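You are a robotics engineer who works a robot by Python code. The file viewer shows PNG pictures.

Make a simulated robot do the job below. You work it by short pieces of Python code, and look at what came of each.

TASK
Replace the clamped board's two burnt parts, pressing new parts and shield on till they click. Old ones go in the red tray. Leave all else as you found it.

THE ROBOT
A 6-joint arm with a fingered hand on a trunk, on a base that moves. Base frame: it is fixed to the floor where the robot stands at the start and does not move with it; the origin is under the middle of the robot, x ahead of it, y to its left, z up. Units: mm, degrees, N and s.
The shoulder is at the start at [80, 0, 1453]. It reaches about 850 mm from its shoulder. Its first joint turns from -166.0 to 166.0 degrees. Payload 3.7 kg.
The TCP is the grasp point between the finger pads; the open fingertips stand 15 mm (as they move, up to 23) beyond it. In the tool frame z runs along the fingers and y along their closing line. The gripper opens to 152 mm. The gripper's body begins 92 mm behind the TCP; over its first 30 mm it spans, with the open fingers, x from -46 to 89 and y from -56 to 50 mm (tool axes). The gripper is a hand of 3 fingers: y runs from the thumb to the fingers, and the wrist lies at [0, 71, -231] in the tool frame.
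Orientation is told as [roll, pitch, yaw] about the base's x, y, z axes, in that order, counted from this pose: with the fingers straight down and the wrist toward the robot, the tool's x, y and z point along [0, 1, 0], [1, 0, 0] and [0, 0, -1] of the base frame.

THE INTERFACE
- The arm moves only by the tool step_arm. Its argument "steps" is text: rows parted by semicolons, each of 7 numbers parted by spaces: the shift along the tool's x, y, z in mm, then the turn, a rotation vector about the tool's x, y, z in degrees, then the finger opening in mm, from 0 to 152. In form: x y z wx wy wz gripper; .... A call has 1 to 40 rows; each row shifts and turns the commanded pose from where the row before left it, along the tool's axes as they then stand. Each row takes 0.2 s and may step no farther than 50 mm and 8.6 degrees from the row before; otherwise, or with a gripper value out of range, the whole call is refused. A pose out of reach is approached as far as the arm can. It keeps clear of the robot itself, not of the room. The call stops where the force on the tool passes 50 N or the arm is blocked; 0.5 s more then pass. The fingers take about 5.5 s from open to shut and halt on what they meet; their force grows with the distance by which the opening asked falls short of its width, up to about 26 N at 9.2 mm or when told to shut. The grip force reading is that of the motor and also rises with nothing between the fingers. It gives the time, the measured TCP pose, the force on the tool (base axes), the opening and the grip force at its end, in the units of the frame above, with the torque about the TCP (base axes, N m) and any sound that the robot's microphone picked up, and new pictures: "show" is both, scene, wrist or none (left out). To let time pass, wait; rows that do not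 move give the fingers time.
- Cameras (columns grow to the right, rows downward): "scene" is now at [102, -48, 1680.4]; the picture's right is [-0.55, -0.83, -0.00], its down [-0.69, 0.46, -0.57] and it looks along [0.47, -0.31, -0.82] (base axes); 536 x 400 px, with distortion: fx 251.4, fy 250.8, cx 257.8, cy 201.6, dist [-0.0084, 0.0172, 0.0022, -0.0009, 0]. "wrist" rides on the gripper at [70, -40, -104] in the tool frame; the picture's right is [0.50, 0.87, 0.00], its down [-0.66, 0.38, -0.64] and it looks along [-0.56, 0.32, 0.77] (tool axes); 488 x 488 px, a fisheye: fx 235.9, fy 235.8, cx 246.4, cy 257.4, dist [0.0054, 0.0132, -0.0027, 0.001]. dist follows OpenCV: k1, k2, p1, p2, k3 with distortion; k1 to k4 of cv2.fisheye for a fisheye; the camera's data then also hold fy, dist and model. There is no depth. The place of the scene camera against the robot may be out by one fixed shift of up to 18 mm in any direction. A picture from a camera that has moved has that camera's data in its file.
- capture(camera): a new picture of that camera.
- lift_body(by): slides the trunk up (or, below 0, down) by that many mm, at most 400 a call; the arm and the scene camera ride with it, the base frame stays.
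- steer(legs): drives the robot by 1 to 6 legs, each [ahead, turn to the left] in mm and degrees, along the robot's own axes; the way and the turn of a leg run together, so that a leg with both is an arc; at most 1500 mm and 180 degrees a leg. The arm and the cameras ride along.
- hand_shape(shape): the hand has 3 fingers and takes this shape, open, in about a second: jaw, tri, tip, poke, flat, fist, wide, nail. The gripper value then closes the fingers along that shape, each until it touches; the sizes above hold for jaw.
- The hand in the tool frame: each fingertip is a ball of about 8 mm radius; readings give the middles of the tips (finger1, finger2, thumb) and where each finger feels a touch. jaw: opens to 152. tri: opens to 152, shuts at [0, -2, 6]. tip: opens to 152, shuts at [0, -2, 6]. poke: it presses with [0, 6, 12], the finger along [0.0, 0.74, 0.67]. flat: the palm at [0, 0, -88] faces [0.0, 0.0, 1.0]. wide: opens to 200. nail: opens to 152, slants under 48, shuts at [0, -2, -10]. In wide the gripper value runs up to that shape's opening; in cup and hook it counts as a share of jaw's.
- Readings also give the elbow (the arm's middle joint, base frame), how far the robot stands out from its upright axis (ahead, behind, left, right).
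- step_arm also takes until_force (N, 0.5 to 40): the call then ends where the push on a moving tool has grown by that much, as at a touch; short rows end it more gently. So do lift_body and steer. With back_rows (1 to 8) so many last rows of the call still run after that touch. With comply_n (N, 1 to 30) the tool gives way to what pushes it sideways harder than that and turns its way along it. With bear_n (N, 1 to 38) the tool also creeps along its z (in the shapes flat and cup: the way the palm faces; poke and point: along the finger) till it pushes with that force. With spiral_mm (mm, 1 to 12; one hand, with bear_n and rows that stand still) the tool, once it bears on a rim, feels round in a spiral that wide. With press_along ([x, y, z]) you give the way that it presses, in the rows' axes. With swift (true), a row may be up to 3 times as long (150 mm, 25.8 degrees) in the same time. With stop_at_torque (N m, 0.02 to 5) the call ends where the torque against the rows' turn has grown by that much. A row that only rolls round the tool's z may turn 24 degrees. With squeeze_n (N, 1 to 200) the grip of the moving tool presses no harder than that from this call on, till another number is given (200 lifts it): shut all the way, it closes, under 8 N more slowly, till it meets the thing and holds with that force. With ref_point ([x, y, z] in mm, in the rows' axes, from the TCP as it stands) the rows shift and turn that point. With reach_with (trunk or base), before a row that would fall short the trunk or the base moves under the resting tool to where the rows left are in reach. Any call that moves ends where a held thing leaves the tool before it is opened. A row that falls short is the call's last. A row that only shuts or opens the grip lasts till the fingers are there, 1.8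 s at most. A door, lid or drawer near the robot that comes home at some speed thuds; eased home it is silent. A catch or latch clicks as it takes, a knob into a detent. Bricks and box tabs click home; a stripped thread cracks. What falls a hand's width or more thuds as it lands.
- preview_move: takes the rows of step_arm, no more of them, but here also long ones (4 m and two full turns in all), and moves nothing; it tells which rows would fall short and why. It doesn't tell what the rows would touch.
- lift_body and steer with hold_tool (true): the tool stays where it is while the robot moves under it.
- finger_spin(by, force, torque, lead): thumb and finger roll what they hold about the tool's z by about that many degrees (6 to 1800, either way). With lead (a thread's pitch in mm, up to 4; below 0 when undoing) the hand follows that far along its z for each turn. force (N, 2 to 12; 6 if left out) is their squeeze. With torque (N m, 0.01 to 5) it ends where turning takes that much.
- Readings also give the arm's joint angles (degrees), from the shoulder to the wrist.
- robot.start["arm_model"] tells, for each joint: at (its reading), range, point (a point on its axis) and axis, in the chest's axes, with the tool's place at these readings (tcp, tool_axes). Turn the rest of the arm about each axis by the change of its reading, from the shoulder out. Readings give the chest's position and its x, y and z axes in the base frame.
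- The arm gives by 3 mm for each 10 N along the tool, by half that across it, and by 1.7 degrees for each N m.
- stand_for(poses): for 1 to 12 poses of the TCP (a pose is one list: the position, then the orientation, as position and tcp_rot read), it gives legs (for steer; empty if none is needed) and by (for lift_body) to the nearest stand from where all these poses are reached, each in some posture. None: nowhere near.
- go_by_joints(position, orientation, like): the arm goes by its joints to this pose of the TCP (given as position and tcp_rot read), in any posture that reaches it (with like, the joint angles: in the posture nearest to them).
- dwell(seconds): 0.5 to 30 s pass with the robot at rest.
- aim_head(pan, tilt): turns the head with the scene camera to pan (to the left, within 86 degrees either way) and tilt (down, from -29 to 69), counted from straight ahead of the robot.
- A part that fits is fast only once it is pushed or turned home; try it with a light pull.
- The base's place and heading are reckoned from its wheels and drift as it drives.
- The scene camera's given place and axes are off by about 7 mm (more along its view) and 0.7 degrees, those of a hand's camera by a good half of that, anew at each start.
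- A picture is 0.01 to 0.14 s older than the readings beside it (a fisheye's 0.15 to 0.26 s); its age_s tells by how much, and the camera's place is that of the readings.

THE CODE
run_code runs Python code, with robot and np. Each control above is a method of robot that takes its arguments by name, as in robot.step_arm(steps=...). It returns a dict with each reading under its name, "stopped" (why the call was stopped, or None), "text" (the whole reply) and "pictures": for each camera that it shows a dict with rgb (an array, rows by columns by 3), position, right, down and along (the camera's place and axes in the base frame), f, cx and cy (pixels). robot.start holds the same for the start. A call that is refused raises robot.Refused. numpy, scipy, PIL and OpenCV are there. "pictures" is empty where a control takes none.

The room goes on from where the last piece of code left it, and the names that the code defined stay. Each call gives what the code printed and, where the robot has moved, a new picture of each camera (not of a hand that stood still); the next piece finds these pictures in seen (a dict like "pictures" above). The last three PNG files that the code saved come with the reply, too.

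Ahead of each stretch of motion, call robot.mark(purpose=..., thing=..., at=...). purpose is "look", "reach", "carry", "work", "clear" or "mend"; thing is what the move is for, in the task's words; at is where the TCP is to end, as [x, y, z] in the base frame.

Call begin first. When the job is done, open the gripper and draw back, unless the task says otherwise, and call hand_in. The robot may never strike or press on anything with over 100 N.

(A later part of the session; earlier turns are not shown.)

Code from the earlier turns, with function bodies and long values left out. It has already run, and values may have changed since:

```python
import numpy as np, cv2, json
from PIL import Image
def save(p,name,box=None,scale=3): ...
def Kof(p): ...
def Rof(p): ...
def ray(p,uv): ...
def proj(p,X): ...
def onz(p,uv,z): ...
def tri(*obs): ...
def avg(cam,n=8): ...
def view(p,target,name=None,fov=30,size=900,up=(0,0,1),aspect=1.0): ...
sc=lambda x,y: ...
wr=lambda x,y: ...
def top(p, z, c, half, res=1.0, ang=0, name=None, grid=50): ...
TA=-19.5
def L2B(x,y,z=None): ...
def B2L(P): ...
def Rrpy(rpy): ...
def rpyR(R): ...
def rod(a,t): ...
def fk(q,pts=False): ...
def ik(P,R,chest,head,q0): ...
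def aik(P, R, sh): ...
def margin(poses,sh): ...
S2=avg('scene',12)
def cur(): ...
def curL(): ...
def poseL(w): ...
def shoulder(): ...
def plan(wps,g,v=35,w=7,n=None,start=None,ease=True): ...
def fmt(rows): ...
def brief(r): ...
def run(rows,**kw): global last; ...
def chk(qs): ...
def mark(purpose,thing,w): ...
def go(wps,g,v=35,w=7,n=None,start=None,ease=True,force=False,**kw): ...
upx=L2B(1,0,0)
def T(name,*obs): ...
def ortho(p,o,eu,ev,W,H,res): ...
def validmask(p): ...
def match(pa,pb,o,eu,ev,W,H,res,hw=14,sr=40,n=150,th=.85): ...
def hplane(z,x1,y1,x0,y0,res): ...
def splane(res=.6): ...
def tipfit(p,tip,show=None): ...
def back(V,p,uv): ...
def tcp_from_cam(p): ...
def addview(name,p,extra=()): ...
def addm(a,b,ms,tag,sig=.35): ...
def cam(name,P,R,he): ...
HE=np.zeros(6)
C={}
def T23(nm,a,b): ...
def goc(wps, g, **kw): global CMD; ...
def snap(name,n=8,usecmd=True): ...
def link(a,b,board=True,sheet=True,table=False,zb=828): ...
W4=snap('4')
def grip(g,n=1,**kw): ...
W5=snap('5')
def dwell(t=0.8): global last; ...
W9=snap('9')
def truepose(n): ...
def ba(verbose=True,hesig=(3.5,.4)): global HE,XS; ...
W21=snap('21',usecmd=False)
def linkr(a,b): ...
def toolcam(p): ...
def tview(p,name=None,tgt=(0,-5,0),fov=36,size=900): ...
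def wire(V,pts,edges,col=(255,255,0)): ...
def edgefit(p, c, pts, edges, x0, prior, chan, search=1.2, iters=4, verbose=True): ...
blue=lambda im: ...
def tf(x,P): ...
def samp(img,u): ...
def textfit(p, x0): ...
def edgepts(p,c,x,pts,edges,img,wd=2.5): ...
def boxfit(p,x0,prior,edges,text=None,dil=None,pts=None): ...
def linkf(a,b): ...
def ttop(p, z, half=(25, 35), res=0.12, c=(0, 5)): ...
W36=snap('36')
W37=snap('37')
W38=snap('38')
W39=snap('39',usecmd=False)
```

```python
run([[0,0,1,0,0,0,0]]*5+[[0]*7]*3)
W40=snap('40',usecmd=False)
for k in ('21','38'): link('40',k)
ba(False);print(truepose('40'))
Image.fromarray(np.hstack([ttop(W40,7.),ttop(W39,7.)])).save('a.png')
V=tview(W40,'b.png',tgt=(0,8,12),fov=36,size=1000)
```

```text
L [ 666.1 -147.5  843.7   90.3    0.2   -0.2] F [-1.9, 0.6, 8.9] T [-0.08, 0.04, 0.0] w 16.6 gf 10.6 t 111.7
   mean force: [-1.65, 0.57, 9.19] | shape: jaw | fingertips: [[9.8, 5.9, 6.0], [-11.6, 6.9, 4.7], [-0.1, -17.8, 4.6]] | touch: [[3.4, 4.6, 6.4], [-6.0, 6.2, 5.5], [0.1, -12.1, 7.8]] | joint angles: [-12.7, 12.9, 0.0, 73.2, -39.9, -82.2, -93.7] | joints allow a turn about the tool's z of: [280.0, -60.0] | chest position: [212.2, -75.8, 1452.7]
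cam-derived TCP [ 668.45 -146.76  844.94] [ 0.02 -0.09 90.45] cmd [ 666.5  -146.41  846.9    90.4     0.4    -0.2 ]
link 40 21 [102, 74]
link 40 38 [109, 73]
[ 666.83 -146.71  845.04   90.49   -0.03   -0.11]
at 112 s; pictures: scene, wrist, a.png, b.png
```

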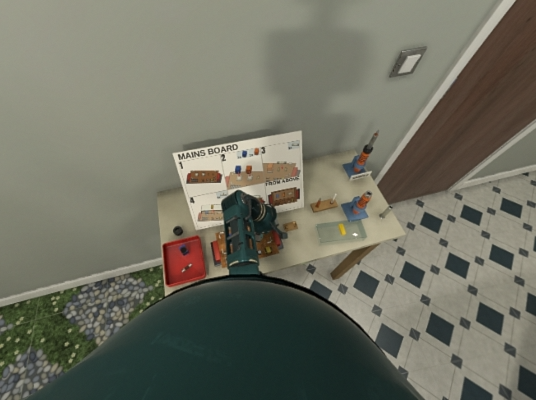

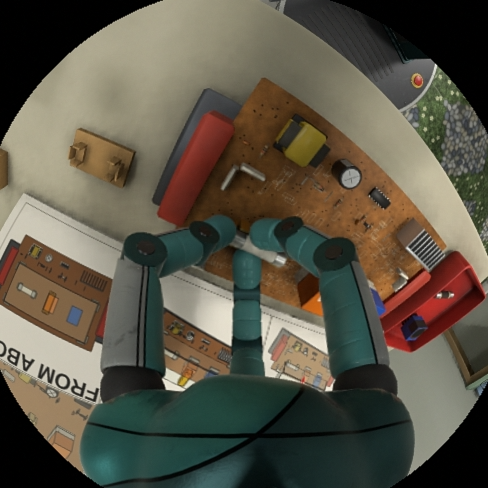

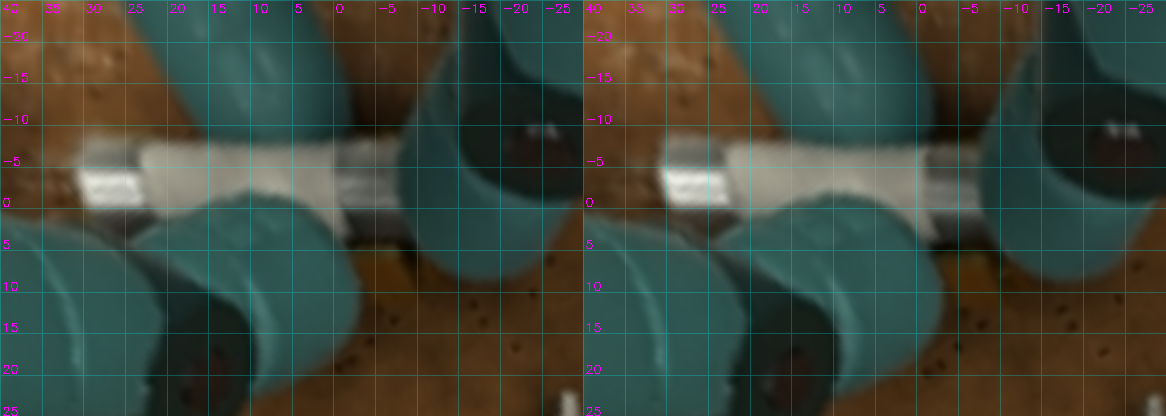

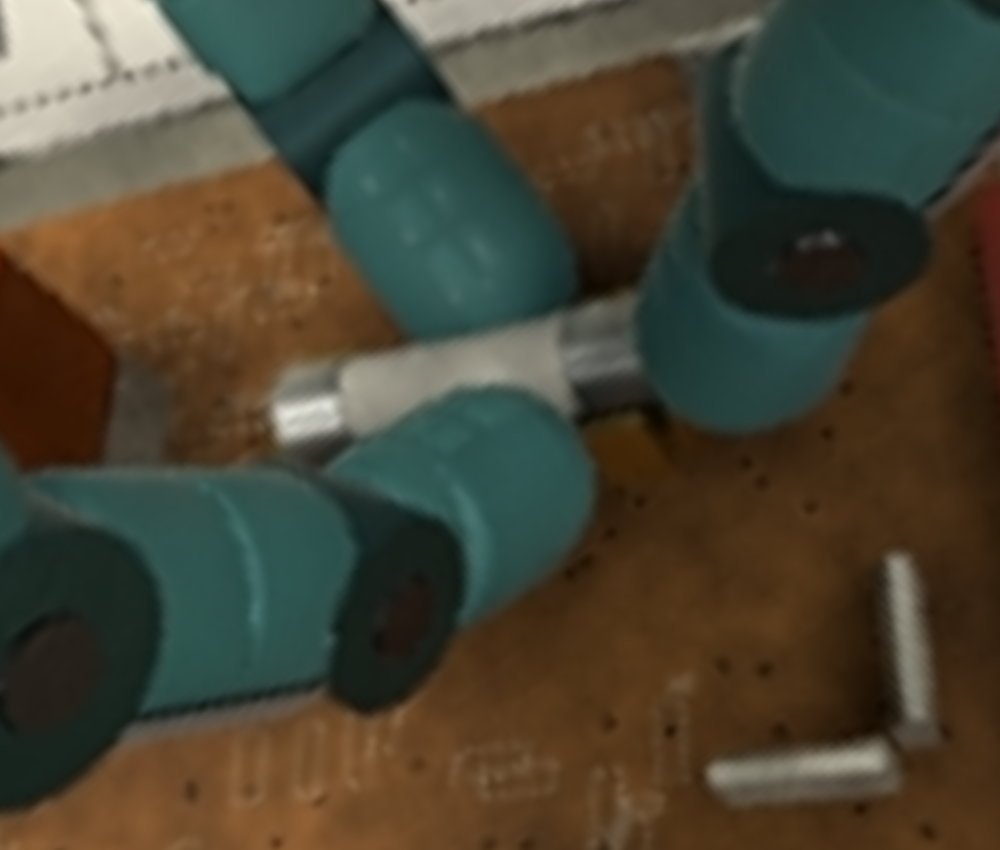

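```python
CMD=np.array([666.8,-146.6,842,90.5,0,0])
rows=[[0,0,-3,0,0,0,0],[0,0,0,0,0,0,26]]
run(rows); CMD[2]+=3
mark('reach','new fuse',(668,-117,862))
goc([(666.8,-146.6,858,90.3),(667.3,-138,865,90.1),(668.2,-117,866,90)],(26,20),v=9)
W41=snap('41',usecmd=False)
for k in ('21','23','17'): link('41',k)
ba(False);print(truepose('41'))
Image.fromarray(np.hstack([top(C[k],838,L2B(669,-135.5),(25,35),0.12,TA,None,5) for k in ('19','41')])).save('a.png')
V=view(C['41'],L2B(668,-134,838),'b.png',50,1100,up=upx,aspect=.7);
```

```text
L [ 666.2 -145.9  844.4   90.6    0.3   -0.4] F [0.3, -0.4, -1.5] T [0.0, 0.01, 0.02] w 25.4 gf 0.0 t 113.3
   shape: jaw | fingertips: [[18.0, 9.8, 6.0], [-17.9, 10.1, 6.1], [0.2, -20.7, 5.7]] | joint angles: [-12.7, 12.9, 0.0, 73.3, -39.7, -82.2, -93.9] | joints allow a turn about the tool's z of: [280.0, -60.0] | chest position: [212.9, -76.9, 1452.5]
pitch min -89 roll -96..-93 reach max 525
L [ 666.7 -116.2  866.1   90.     0.3   -0.3] F [0.5, 1.0, 0.1] T [0.0, 0.01, 0.01] w 19.9 gf 0.1 t 115.3
   shape: jaw | fingertips: [[16.2, 9.0, 6.5], [-15.4, 9.4, 6.4], [0.1, -17.9, 6.2]] | joint angles: [-17.4, 12.0, 0.0, 79.0, -39.7, -89.3, -92.9] | joints allow a turn about the tool's z of: [50.0, -70.0] | chest position: [212.9, -76.8, 1452.5]
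cam-derived TCP [ 669.47 -116.57  864.46] [ 0.18 -0.26 90.04] cmd [ 668.2 -117.   866.    90.     0.     0. ]
link 41 21 [71, 47]
link 41 23 [89, 57]
link 41 17 [28, 20]
[ 667.99 -117.8   865.06   90.03    0.2    -0.19]
at 115 s; pictures: scene, wrist, a.png, b.png
```

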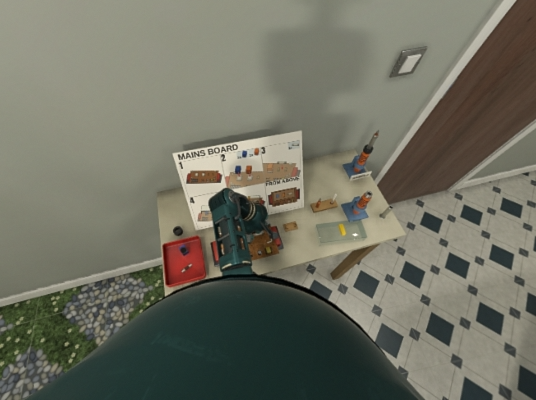

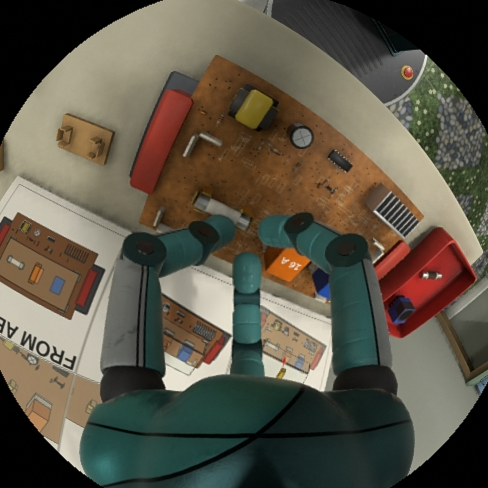

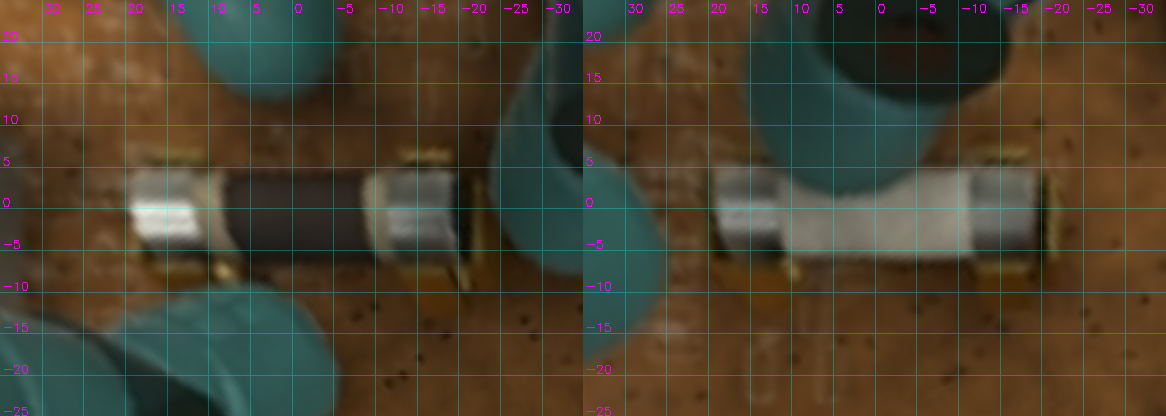

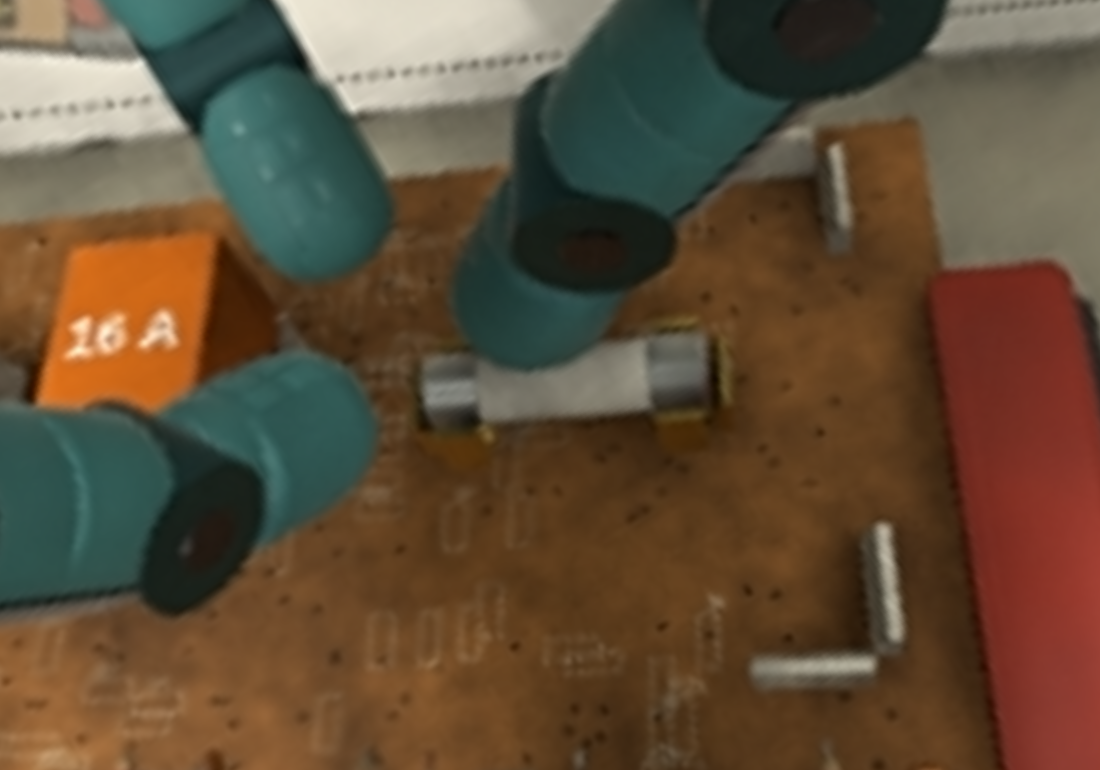

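```python
mark('work','new fuse',(668,-117,858))
goc([(668.2,-116.5,862,90),(668.2,-116.5,853.5,90)],20,v=1.5,until_force=12)
W42=snap('42',usecmd=False)
V=view(C['42'],L2B(668,-134,838),'b.png',50,1100,up=upx,aspect=.7);
```

```text
pitch min -89 roll -93..-91 reach max 520
L [ 667.7 -117.2  857.9   89.8    0.     0.3] F [-3.4, -1.6, 11.8] T [-0.17, 0.12, -0.04] w 20.5 gf 0.0 t 117.9
   shape: jaw | fingertips: [[16.2, 9.0, 6.5], [-15.4, 9.4, 6.4], [0.6, -16.9, 5.4]] | touch: [-, -, [1.3, -19.4, 14.5]] | joint angles: [-17.6, 12.5, 0.0, 76.4, -40.3, -87.8, -91.2] | joints allow a turn about the tool's z of: [70.0, -70.0] | chest position: [210.6, -76.4, 1452.5] | heard: snap
cam-derived TCP [ 669.37 -116.41  857.57] [ 0.08  0.2  89.77] cmd [ 668.2 -116.5  853.5   90.     0.     0. ]
at 118 s; pictures: scene, wrist, b.png
```

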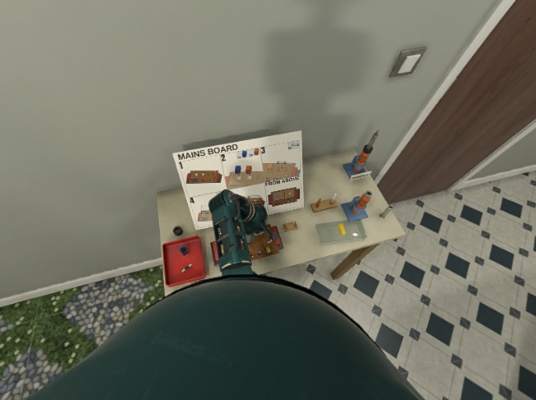

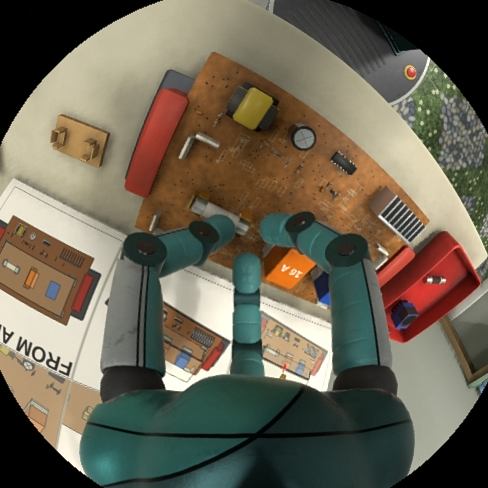

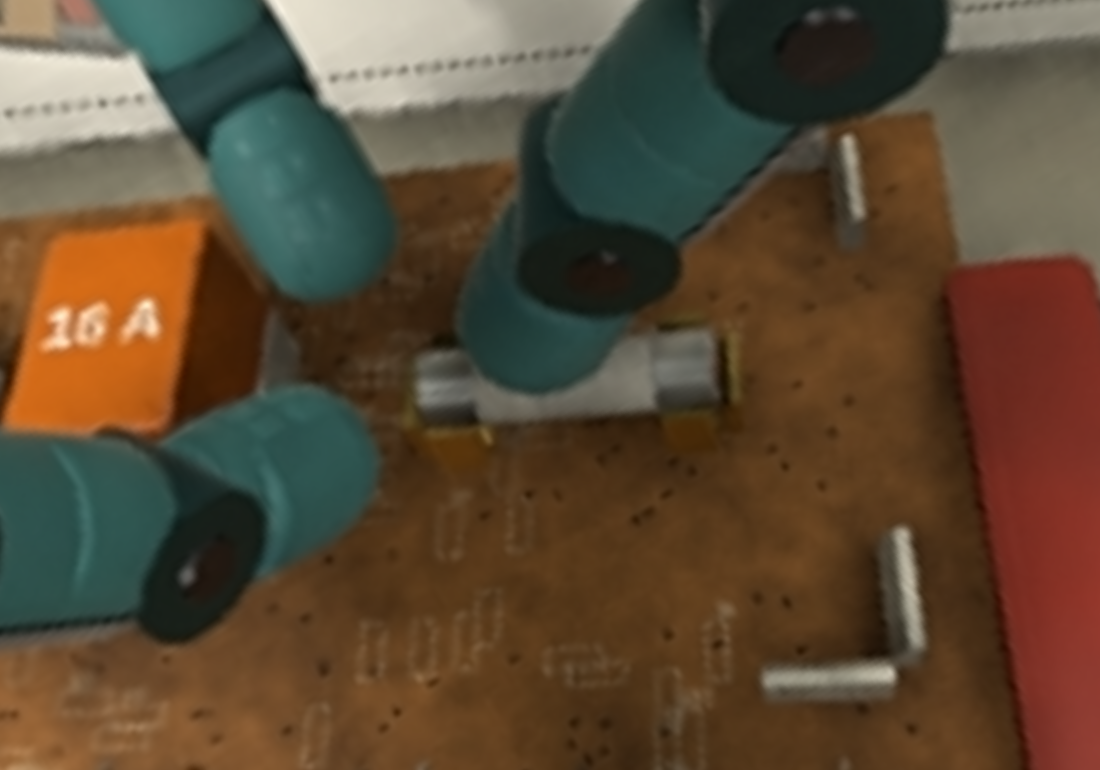

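```python
mark('clear','new fuse',(666,-125,885))
goc([(668.2,-116.5,870,90),(666,-125,886,90)],30,v=12)
W43=snap('43',6)
view(C['43'],L2B(668,-100,838),'c.png',75,1100,up=upx,aspect=.7)
mark('reach','shield',(601.5,-416,856))
goc([(640,-260,893,87),(606,-400,886,82),(602.5,-416,876,81.8)],44,v=34)
W44=snap('44')
Image.fromarray(np.hstack([ttop(W44,876-855.5,(35,25),.14,(0,-5)),ttop(W4,893-884,(35,25),.14,(0,-5)),ttop(W9,-1,(35,25),.14,(0,-5))])).save('a.png')
for a in [('knob far-left top',(443,280),(490,321)),('knob near-right top',(497,442),(555,508))]: T23(*a)
print(truepose('4'),truepose('5'))
```

```text
pitch min -92 roll -97..-91 reach max 519
L [ 664.6 -125.2  884.9   89.9    0.3   -0.3] F [0.1, 1.4, 0.0] T [0.0, 0.0, -0.04] w 29.3 gf 0.0 t 119.3
   shape: jaw | fingertips: [[20.0, 10.8, 5.7], [-20.2, 11.9, 6.2], [0.2, -23.4, 5.6]] | joint angles: [-16.0, 11.4, 0.0, 84.3, -39.6, -92.0, -97.0] | joints allow a turn about the tool's z of: [40.0, -70.0] | chest position: [213.3, -76.4, 1452.2]
cam-derived TCP [ 666.24 -125.14  885.07] [ 0.25 -0.39 89.92] cmd [ 666. -125.  886.   90.    0.    0.]
pitch min -91 roll -118..-98 reach max 563
L [ 600.5 -416.8  874.1   82.     0.1   -0.4] F [-0.6, -0.1, 0.5] T [-0.03, 0.01, 0.0] w 43.3 gf 0.1 t 122.0
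   shape: jaw | fingertips: [[26.0, 15.6, 5.9], [-26.0, 14.7, 5.8], [0.0, -30.0, 6.2]] | joint angles: [25.6, 27.2, 0.0, 57.1, -34.7, -62.3, -117.5] | joints allow a turn about the tool's z of: [40.0, -40.0] | chest position: [213.3, -76.1, 1452.2]
cam-derived TCP [ 602.21 -415.77  873.34] [-0.04 -0.42 82.1 ] cmd [ 602.5 -416.   876.    81.8    0.     0. ]
knob far-left top [689.6 -80.7 880.2] [array([ 0.2, -0.1]), array([-0.3,  0. ])]
knob near-right top [649.6 -93.8 879.5] [array([-0.4,  0.1]), array([ 0.5, -0. ])]
[671.57 -79.5  892.54  89.71  -0.16  -0.09] [670.05 -79.14 883.11  89.74   0.14  -0.1 ]
at 122 s; pictures: scene, wrist, c.png, a.png
```

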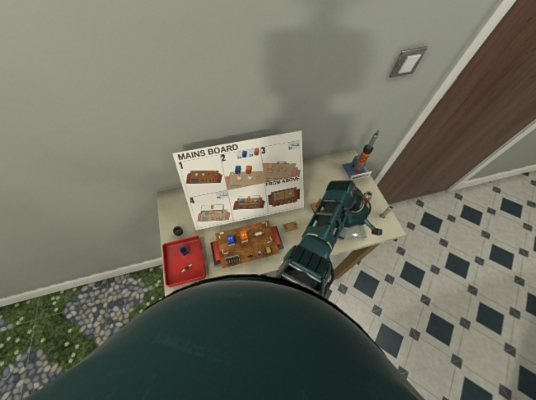

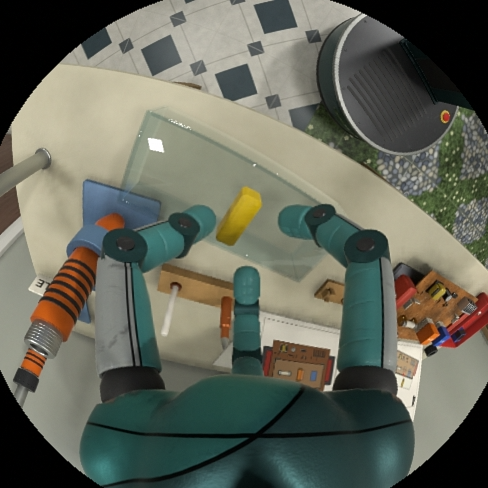

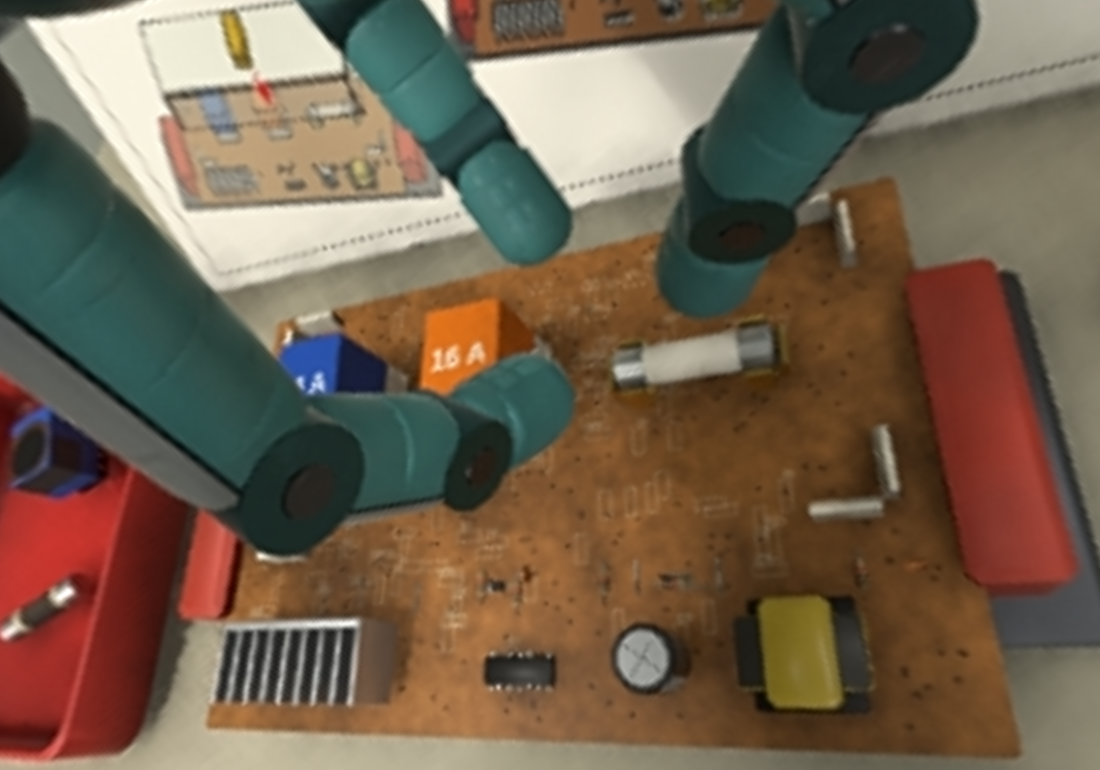

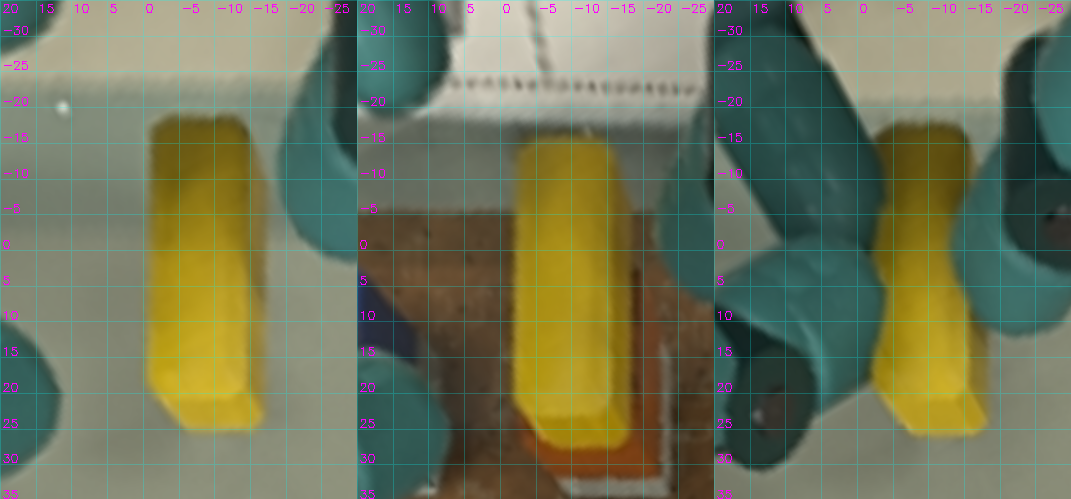

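```python
r=goc([(600.6,-417.2,868,81.8),(600.6,-417.2,857.8,81.8)],40,v=5,until_force=4)
grip(0,4,squeeze_n=22)
W45=snap('45')
Image.fromarray(np.hstack([ttop(W45,0,(35,25),.14,(0,-5)),ttop(W5,-1,(35,25),.14,(0,-5)),ttop(W9,-1,(35,25),.14,(0,-5))])).save('a.png')
Image.fromarray(np.vstack([ttop(w,16,(50,100),.16,(0,-8)) for w in (W45,W5)])).save('b.png')
```

```text
pitch min -62 roll -117..-114 reach max 574
L [ 600.3 -415.9  856.4   81.9    0.1   -0.3] F [0.5, -0.5, 1.1] T [0.01, -0.04, 0.02] w 41.8 gf 0.0 t 123.5
   shape: jaw | fingertips: [[24.3, 14.4, 6.2], [-24.6, 13.8, 5.4], [0.4, -27.1, 5.9]] | joint angles: [25.8, 28.3, 0.0, 51.2, -36.3, -58.3, -114.3] | joints allow a turn about the tool's z of: [30.0, -40.0] | chest position: [213.4, -76.5, 1452.2]
L [ 600.1 -415.8  856.1   81.9    0.1   -0.3] F [-0.7, -0.4, 1.0] T [-0.04, 0.04, 0.01] w 15.9 gf 22.0 t 126.3
   mean force: [-0.05, 0.28, 0.43] | shape: jaw | fingertips: [[6.6, 2.6, 5.7], [-5.7, 2.4, 3.6], [-0.4, -20.1, 4.7]] | touch: [[3.7, -0.3, 5.3], [-3.4, 0.4, 4.4], [-0.8, -16.2, 5.6]] | joint angles: [25.8, 28.2, 0.0, 51.2, -36.3, -58.2, -114.3] | joints allow a turn about the tool's z of: [30.0, -40.0] | chest position: [213.5, -76.6, 1452.2]
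cam-derived TCP [ 600.05 -416.09  853.87] [ 0.14 -0.34 82.09] cmd [ 600.6 -417.2  857.8   81.8    0.     0. ]
at 126 s; pictures: scene, wrist, a.png, b.png
```

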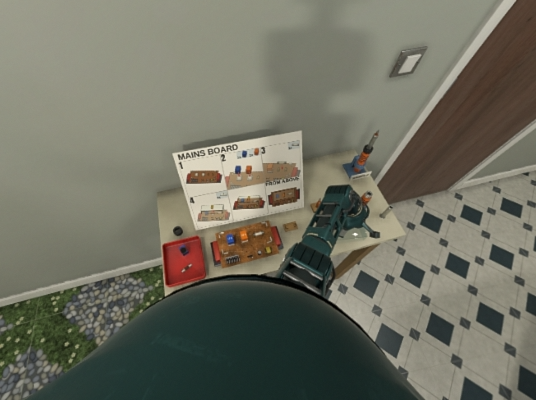

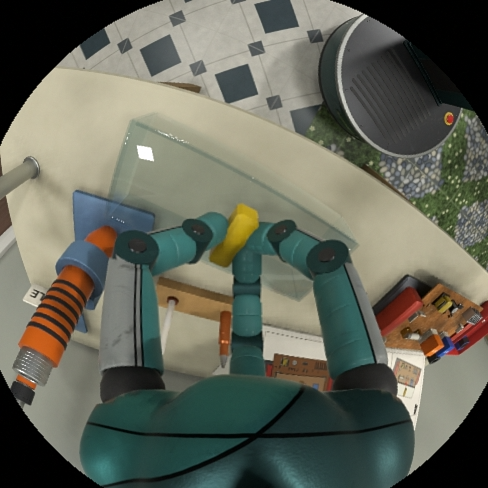

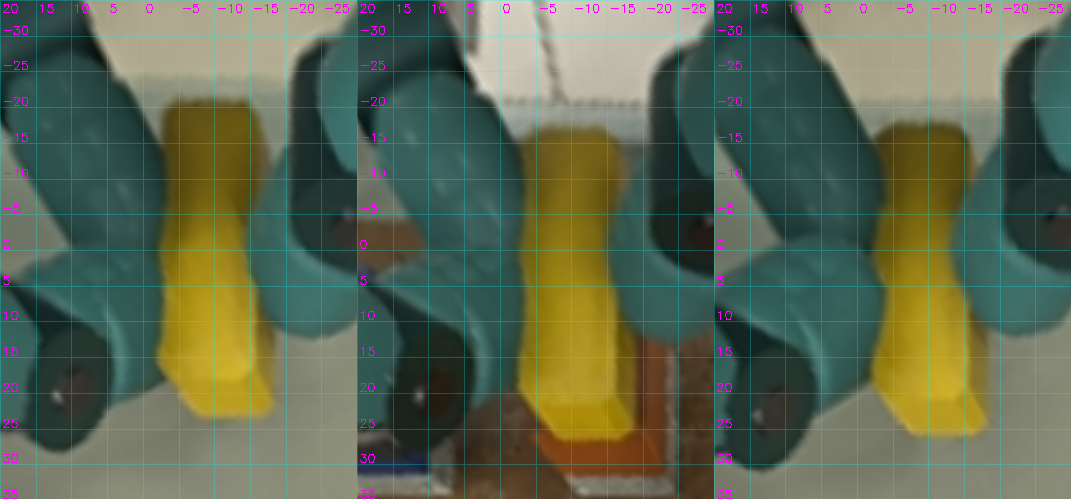

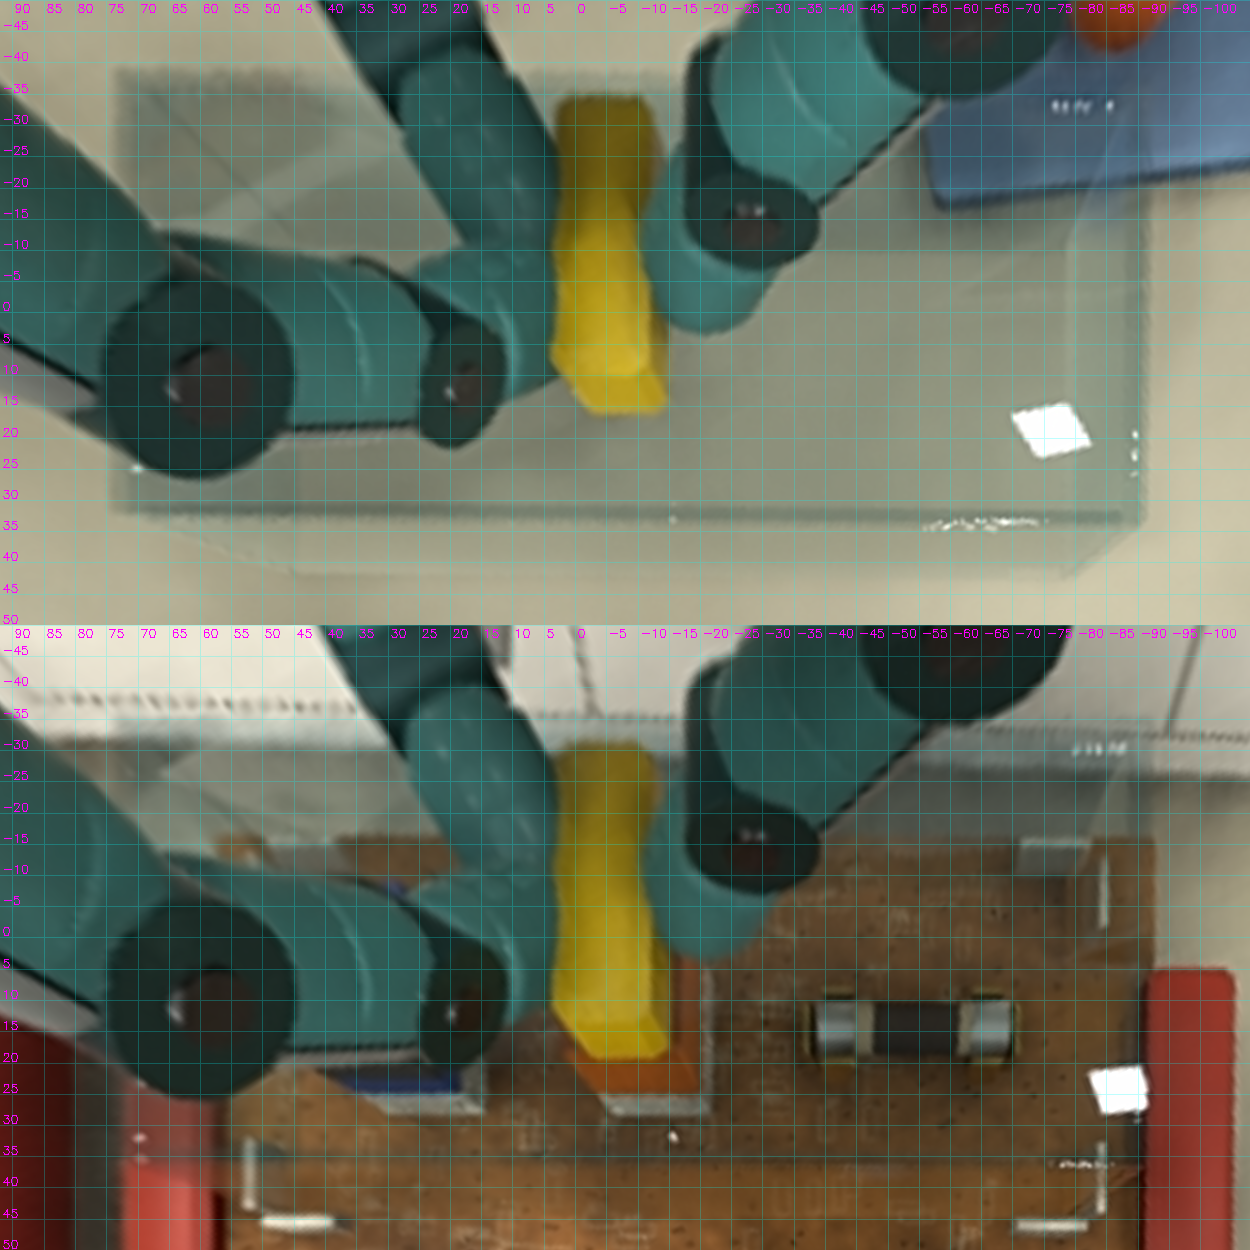

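```python
for k in ('11','14','41','43','23'): link('5',k)
link('43','41');link('43','23')
ba(False);p5=truepose('5');print(HE,p5)
tx,ty,tyaw=p5[0]-3.3+.6,p5[1]-.2,p5[3]+.4
mark('carry','shield',(tx,ty,884))
goc([(600.6,-417.2,880,81.8),(610,-375,920,83),(655,-150,930,88.5),(tx,ty,927,tyaw)],0,v=24)
W46=snap('46')
for k in ('5','7','43'): link('46',k)
ba(False);print(truepose('46'),truepose('5'))
Image.fromarray(np.vstack([ttop(w,16,(50,100),.16,(0,-8)) for w in (W46,W45)])).save('b.png')
```

```text
link 5 11 [70, 30]
link 5 14 [59, 18]
link 5 41 [64, 45]
link 5 43 [54, 42]
link 5 23 [59, 25]
link 43 41 [103, 58]
link 43 23 [82, 63]
[ 2.67 -2.16 -4.54 -0.23  0.09 -0.07] [669.9  -79.11 883.19  89.72   0.07  -0.03]
pitch min -103 roll -122..-97 reach max 568
L [668.2 -78.  926.5  89.8   0.2  -0.1] F [-0.5, -0.2, -1.3] T [-0.01, -0.01, 0.0] w 15.6 gf 22.5 t 130.4
   shape: jaw | fingertips: [[6.6, 2.6, 5.7], [-5.7, 2.4, 3.6], [-0.4, -20.1, 4.7]] | touch: [[2.6, -0.7, 4.9], [-3.0, 0.4, 4.5], [0.3, -16.4, 4.8]] | joint angles: [-23.3, 11.9, 0.0, 92.4, -41.1, -103.2, -96.9] | joints allow a turn about the tool's z of: [20.0, -70.0] | chest position: [213.6, -76.3, 1452.2]
cam-derived TCP [667.17 -77.78 925.68] [ 0.16 -0.25 89.87] cmd [667.2  -79.31 927.    90.12   0.     0.  ]
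link 46 5 [70, 37]
link 46 7 [96, 61]
link 46 43 [65, 33]
[666.98 -78.67 925.91  89.86   0.06   0.01] [669.92 -79.08 883.21  89.73   0.06  -0.04]
at 130 s; pictures: scene, wrist, b.png
```

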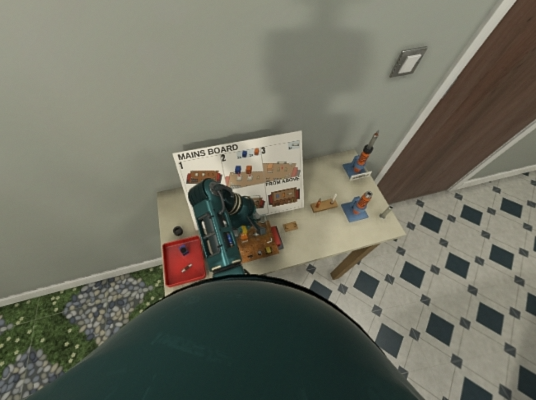

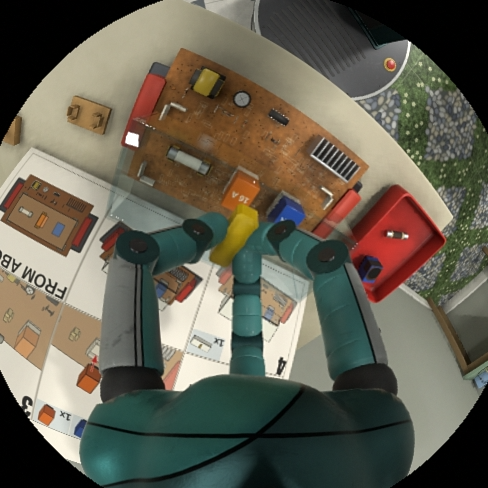

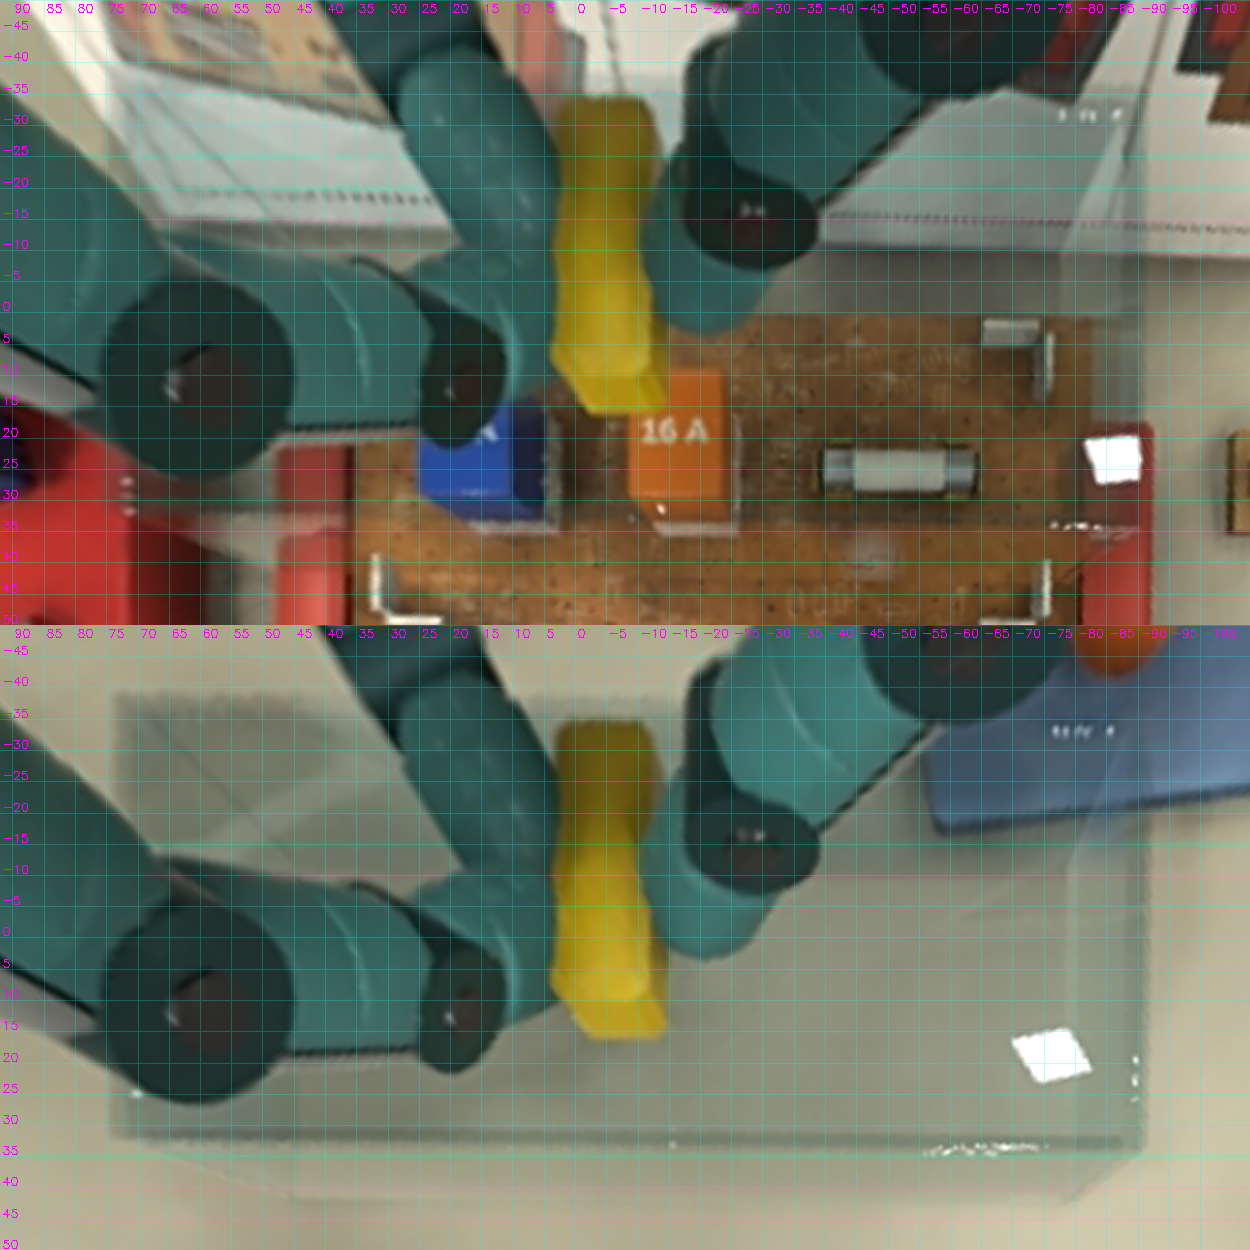

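```python
r=goc([(666.9,-80.2,915,90.3),(666.9,-80.2,898,90.3)],0,v=6,until_force=4)
W47=snap('47',6)
for k in ('5','46'): link('47',k)
ba(False);p=truepose('47');print(p,truepose('5'))
d=truepose('5')[:2]+[-3.2,-.7]-p[:2];print(d)
if not r['stopped'] and np.abs(d).max()<2:
    mark('work','shield',(CMD[0],CMD[1],883))
    r=goc([(CMD[0]+d[0],CMD[1]+d[1],895,90.3),(CMD[0]+d[0],CMD[1]+d[1],881,90.3)],0,v=2,until_force=5)
    W48=snap('48',usecmd=False)
    for k in ('5','47'): link('48',k)
    ba(False);print(truepose('48'))
    Image.fromarray(np.vstack([ttop(w,16,(55,100),.16,(5,-8)) for w in (W48,W5)])).save('b.png')
```

```text
pitch min -103 roll -97..-94 reach max 488
L [666.4 -79.7 897.7  90.3   0.2  -0.1] F [0.0, -0.3, -0.6] T [0.03, -0.04, -0.01] w 16.1 gf 21.5 t 132.3
   shape: jaw | fingertips: [[6.6, 2.6, 5.7], [-5.2, 2.8, 4.6], [-0.4, -20.1, 4.7]] | touch: [[2.4, 0.5, 5.2], [-2.4, 0.1, 5.6], [-0.3, -16.5, 5.3]] | joint angles: [-23.1, 11.4, 0.0, 86.8, -40.2, -98.1, -93.4] | joints allow a turn about the tool's z of: [30.0, -70.0] | chest position: [213.6, -76.4, 1452.2]
cam-derived TCP [667.59 -79.29 896.33] [ 0.18 -0.35 90.35] cmd [666.9 -80.2 898.   90.3   0.    0. ]
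link 47 5 [93, 62]
link 47 46 [96, 64]
[667.19 -79.22 897.04  90.39   0.29  -0.24] [669.88 -79.1  883.19  89.72   0.02  -0.04]
[-0.51 -0.58]
pitch min -98 roll -93..-91 reach max 499
L [666.1 -79.5 884.3  90.3   0.2  -0.1] F [-0.2, 0.1, -0.7] T [0.0, -0.03, -0.04] w 16.5 gf 22.2 t 135.0
   shape: jaw | fingertips: [[6.6, 2.6, 5.7], [-5.2, 2.8, 4.6], [-0.4, -20.1, 4.7]] | touch: [[2.6, -0.3, 5.1], [-3.1, 0.2, 5.5], [-0.2, -16.1, 5.5]] | joint angles: [-23.1, 11.4, 0.0, 84.0, -40.0, -95.9, -91.5] | joints allow a turn about the tool's z of: [30.0, -70.0] | chest position: [213.5, -76.2, 1452.2] | heard: snap | stopped in row 11: the force on the tool changed by as much as was asked; the commanded pose now lies on the row's line, as far along as the tool got
cam-derived TCP [666.8  -80.07 882.58] [ 0.09 -0.27 90.36] cmd [666.05 -79.53 884.3   90.3    0.2   -0.1 ]
link 48 5 [100, 76]
link 48 47 [102, 66]
[666.75 -79.44 883.44  90.32   0.12  -0.2 ]
at 135 s; pictures: scene, wrist, b.png
```

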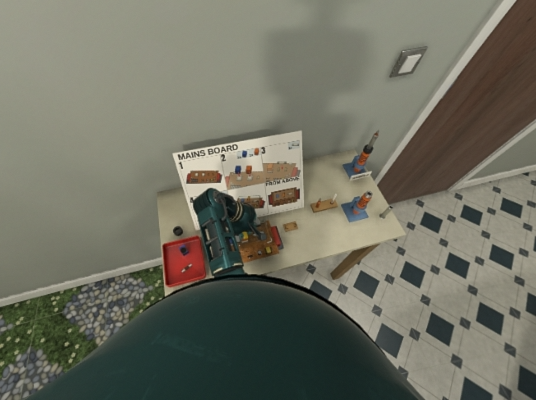

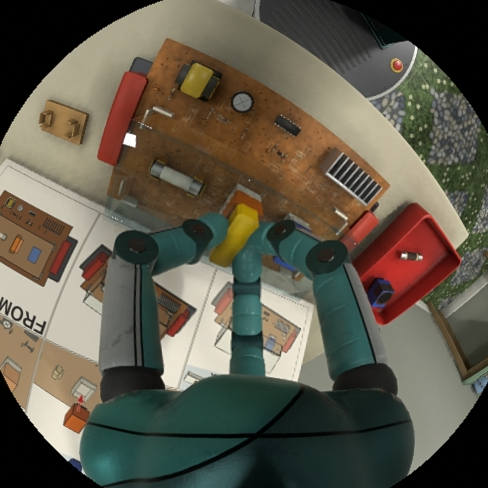

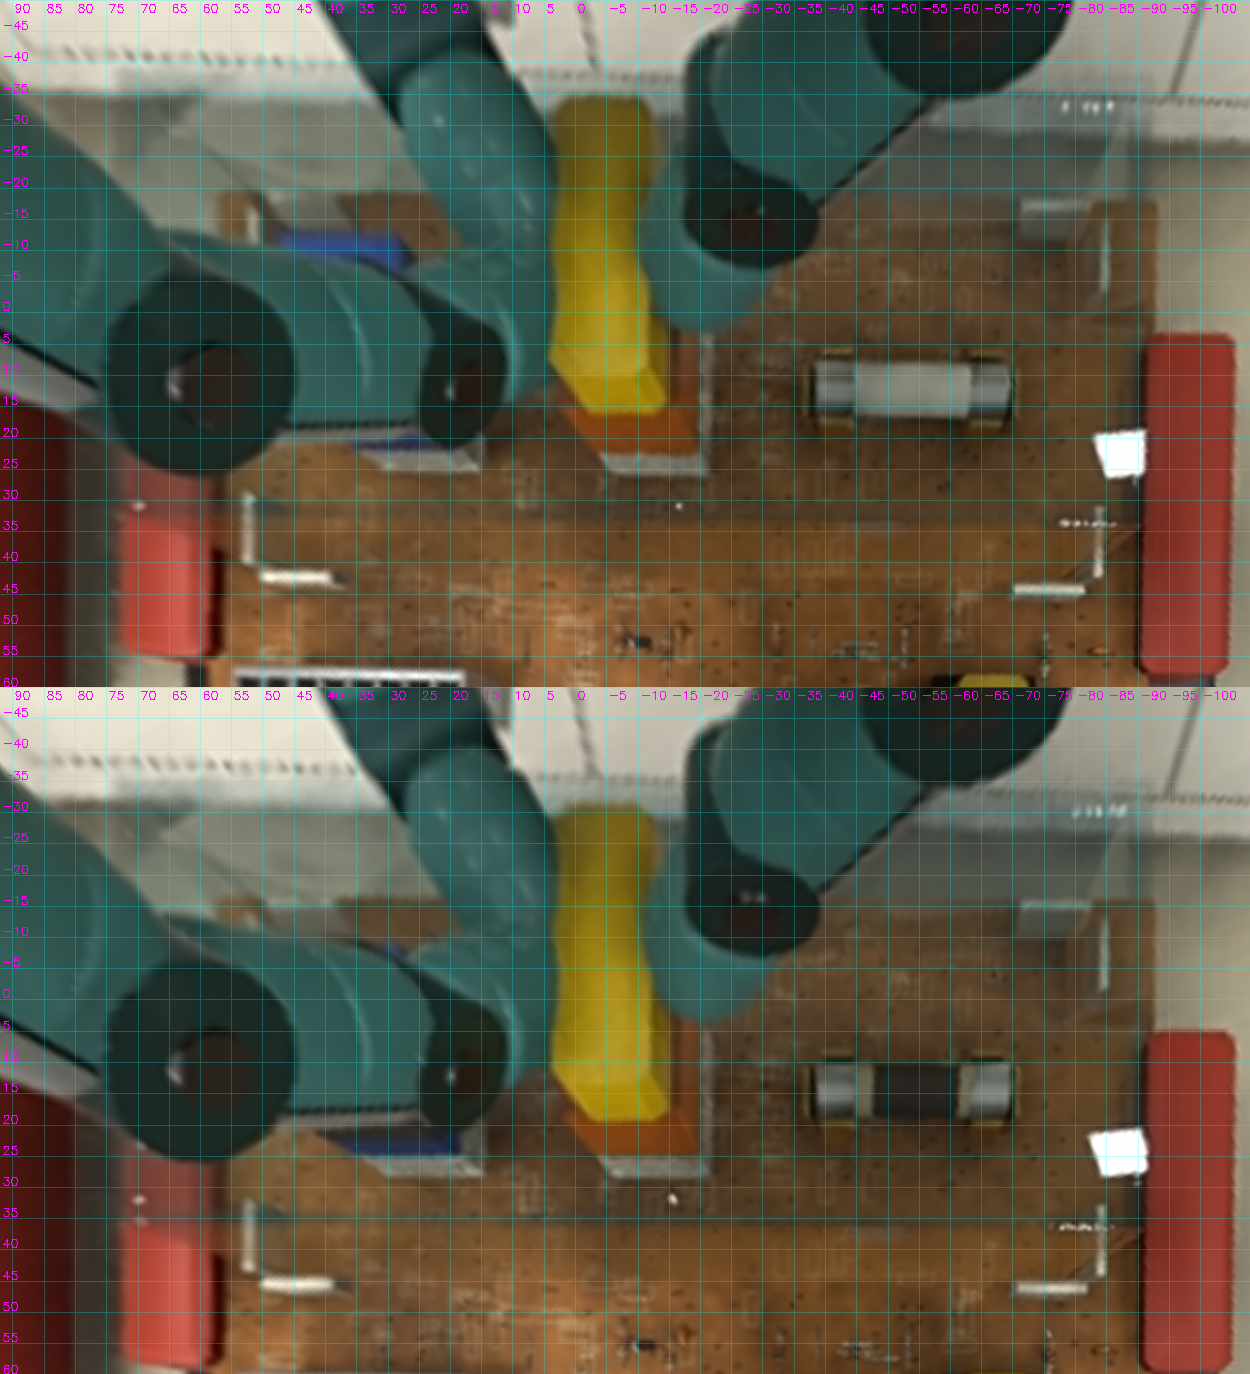

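```python
run([[0,0,-1.3,0,0,0,0],[0]*7,[0]*7,[0]*7,[0]*7]);
```

```text
L [666.1 -79.6 884.6  90.3   0.3  -0.2] F [1.3, 2.5, -4.0] T [0.03, 0.0, 0.01] w 16.5 gf 21.5 t 136.5
   mean force: [1.02, 1.74, -4.27] | shape: jaw | fingertips: [[6.6, 2.6, 5.7], [-5.2, 2.8, 4.6], [-0.4, -20.1, 4.7]] | touch: [[3.9, 0.0, 4.5], [-2.5, -0.4, 4.0], [-0.6, -15.9, 5.0]] | joint angles: [-23.0, 11.3, 0.0, 84.2, -39.9, -96.0, -91.8] | joints allow a turn about the tool's z of: [30.0, -70.0] | chest position: [214.1, -77.3, 1453.4]
at 137 s; pictures: scene, wrist
```

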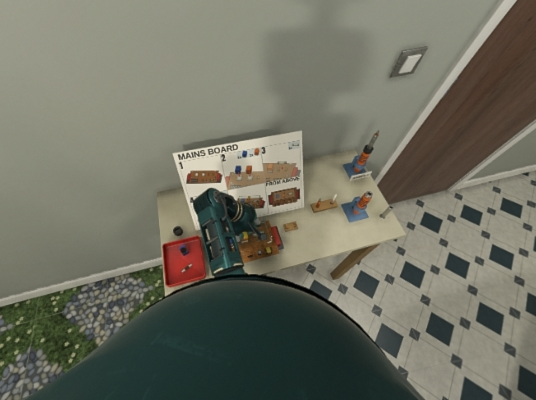

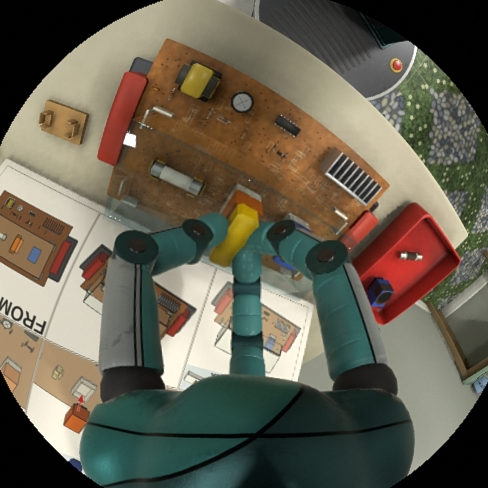

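```python
mark('clear','shield',(600,-190,965))
run([[0,0,1.0,0,0,0,0],[0,0,0,0,0,0,46]],squeeze_n=22)
CMD=np.array([666.5,-79.8,884.3,90.3,0,0])
goc([(666.5,-79.8,912,90.3),(640,-120,950,88),(600,-190,965,84)],(46,90),v=22)
W49=snap('49',8,usecmd=False); S3=avg('scene',8)
view(C['49'],L2B(660,-60,830),'a.png',80,1200,up=upx,aspect=.65)
Image.fromarray(np.vstack([top(p,796,L2B(730,-200),(220,500),0.8,TA,None,0) for p in (S2,S3)])).save('b.png')
```

```text
L [665.9 -79.9 884.6  90.3   0.2  -0.1] F [-0.2, 0.0, -0.1] T [0.05, 0.01, 0.01] w 46.1 gf 0.1 t 138.8
   shape: jaw | fingertips: [[26.0, 15.8, 6.3], [-26.3, 15.4, 6.6], [0.7, -30.2, 6.5]] | joint angles: [-23.1, 11.3, 0.0, 84.1, -40.0, -96.0, -91.7] | joints allow a turn about the tool's z of: [30.0, -70.0] | chest position: [212.0, -75.3, 1453.1]
pitch min -105 roll -114..-93 reach max 493
L [ 600.3 -191.3  963.8   84.2    0.    -0.5] F [-0.4, -1.1, -0.1] T [0.04, -0.04, -0.01] w 88.4 gf 0.1 t 141.3
   shape: jaw | fingertips: [[46.1, 25.9, 6.0], [-46.3, 26.2, 5.7], [-0.1, -53.0, 6.3]] | joint angles: [-3.1, 5.4, 0.0, 109.5, -39.7, -102.2, -114.4] | joints allow a turn about the tool's z of: [20.0, -60.0] | chest position: [211.9, -75.3, 1453.1]
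cam-derived TCP [ 600.16 -191.07  963.34] [ 0.   -0.48 84.28] cmd [ 600. -190.  965.   84.    0.    0.]
at 141 s; pictures: scene, wrist, a.png, b.png
```

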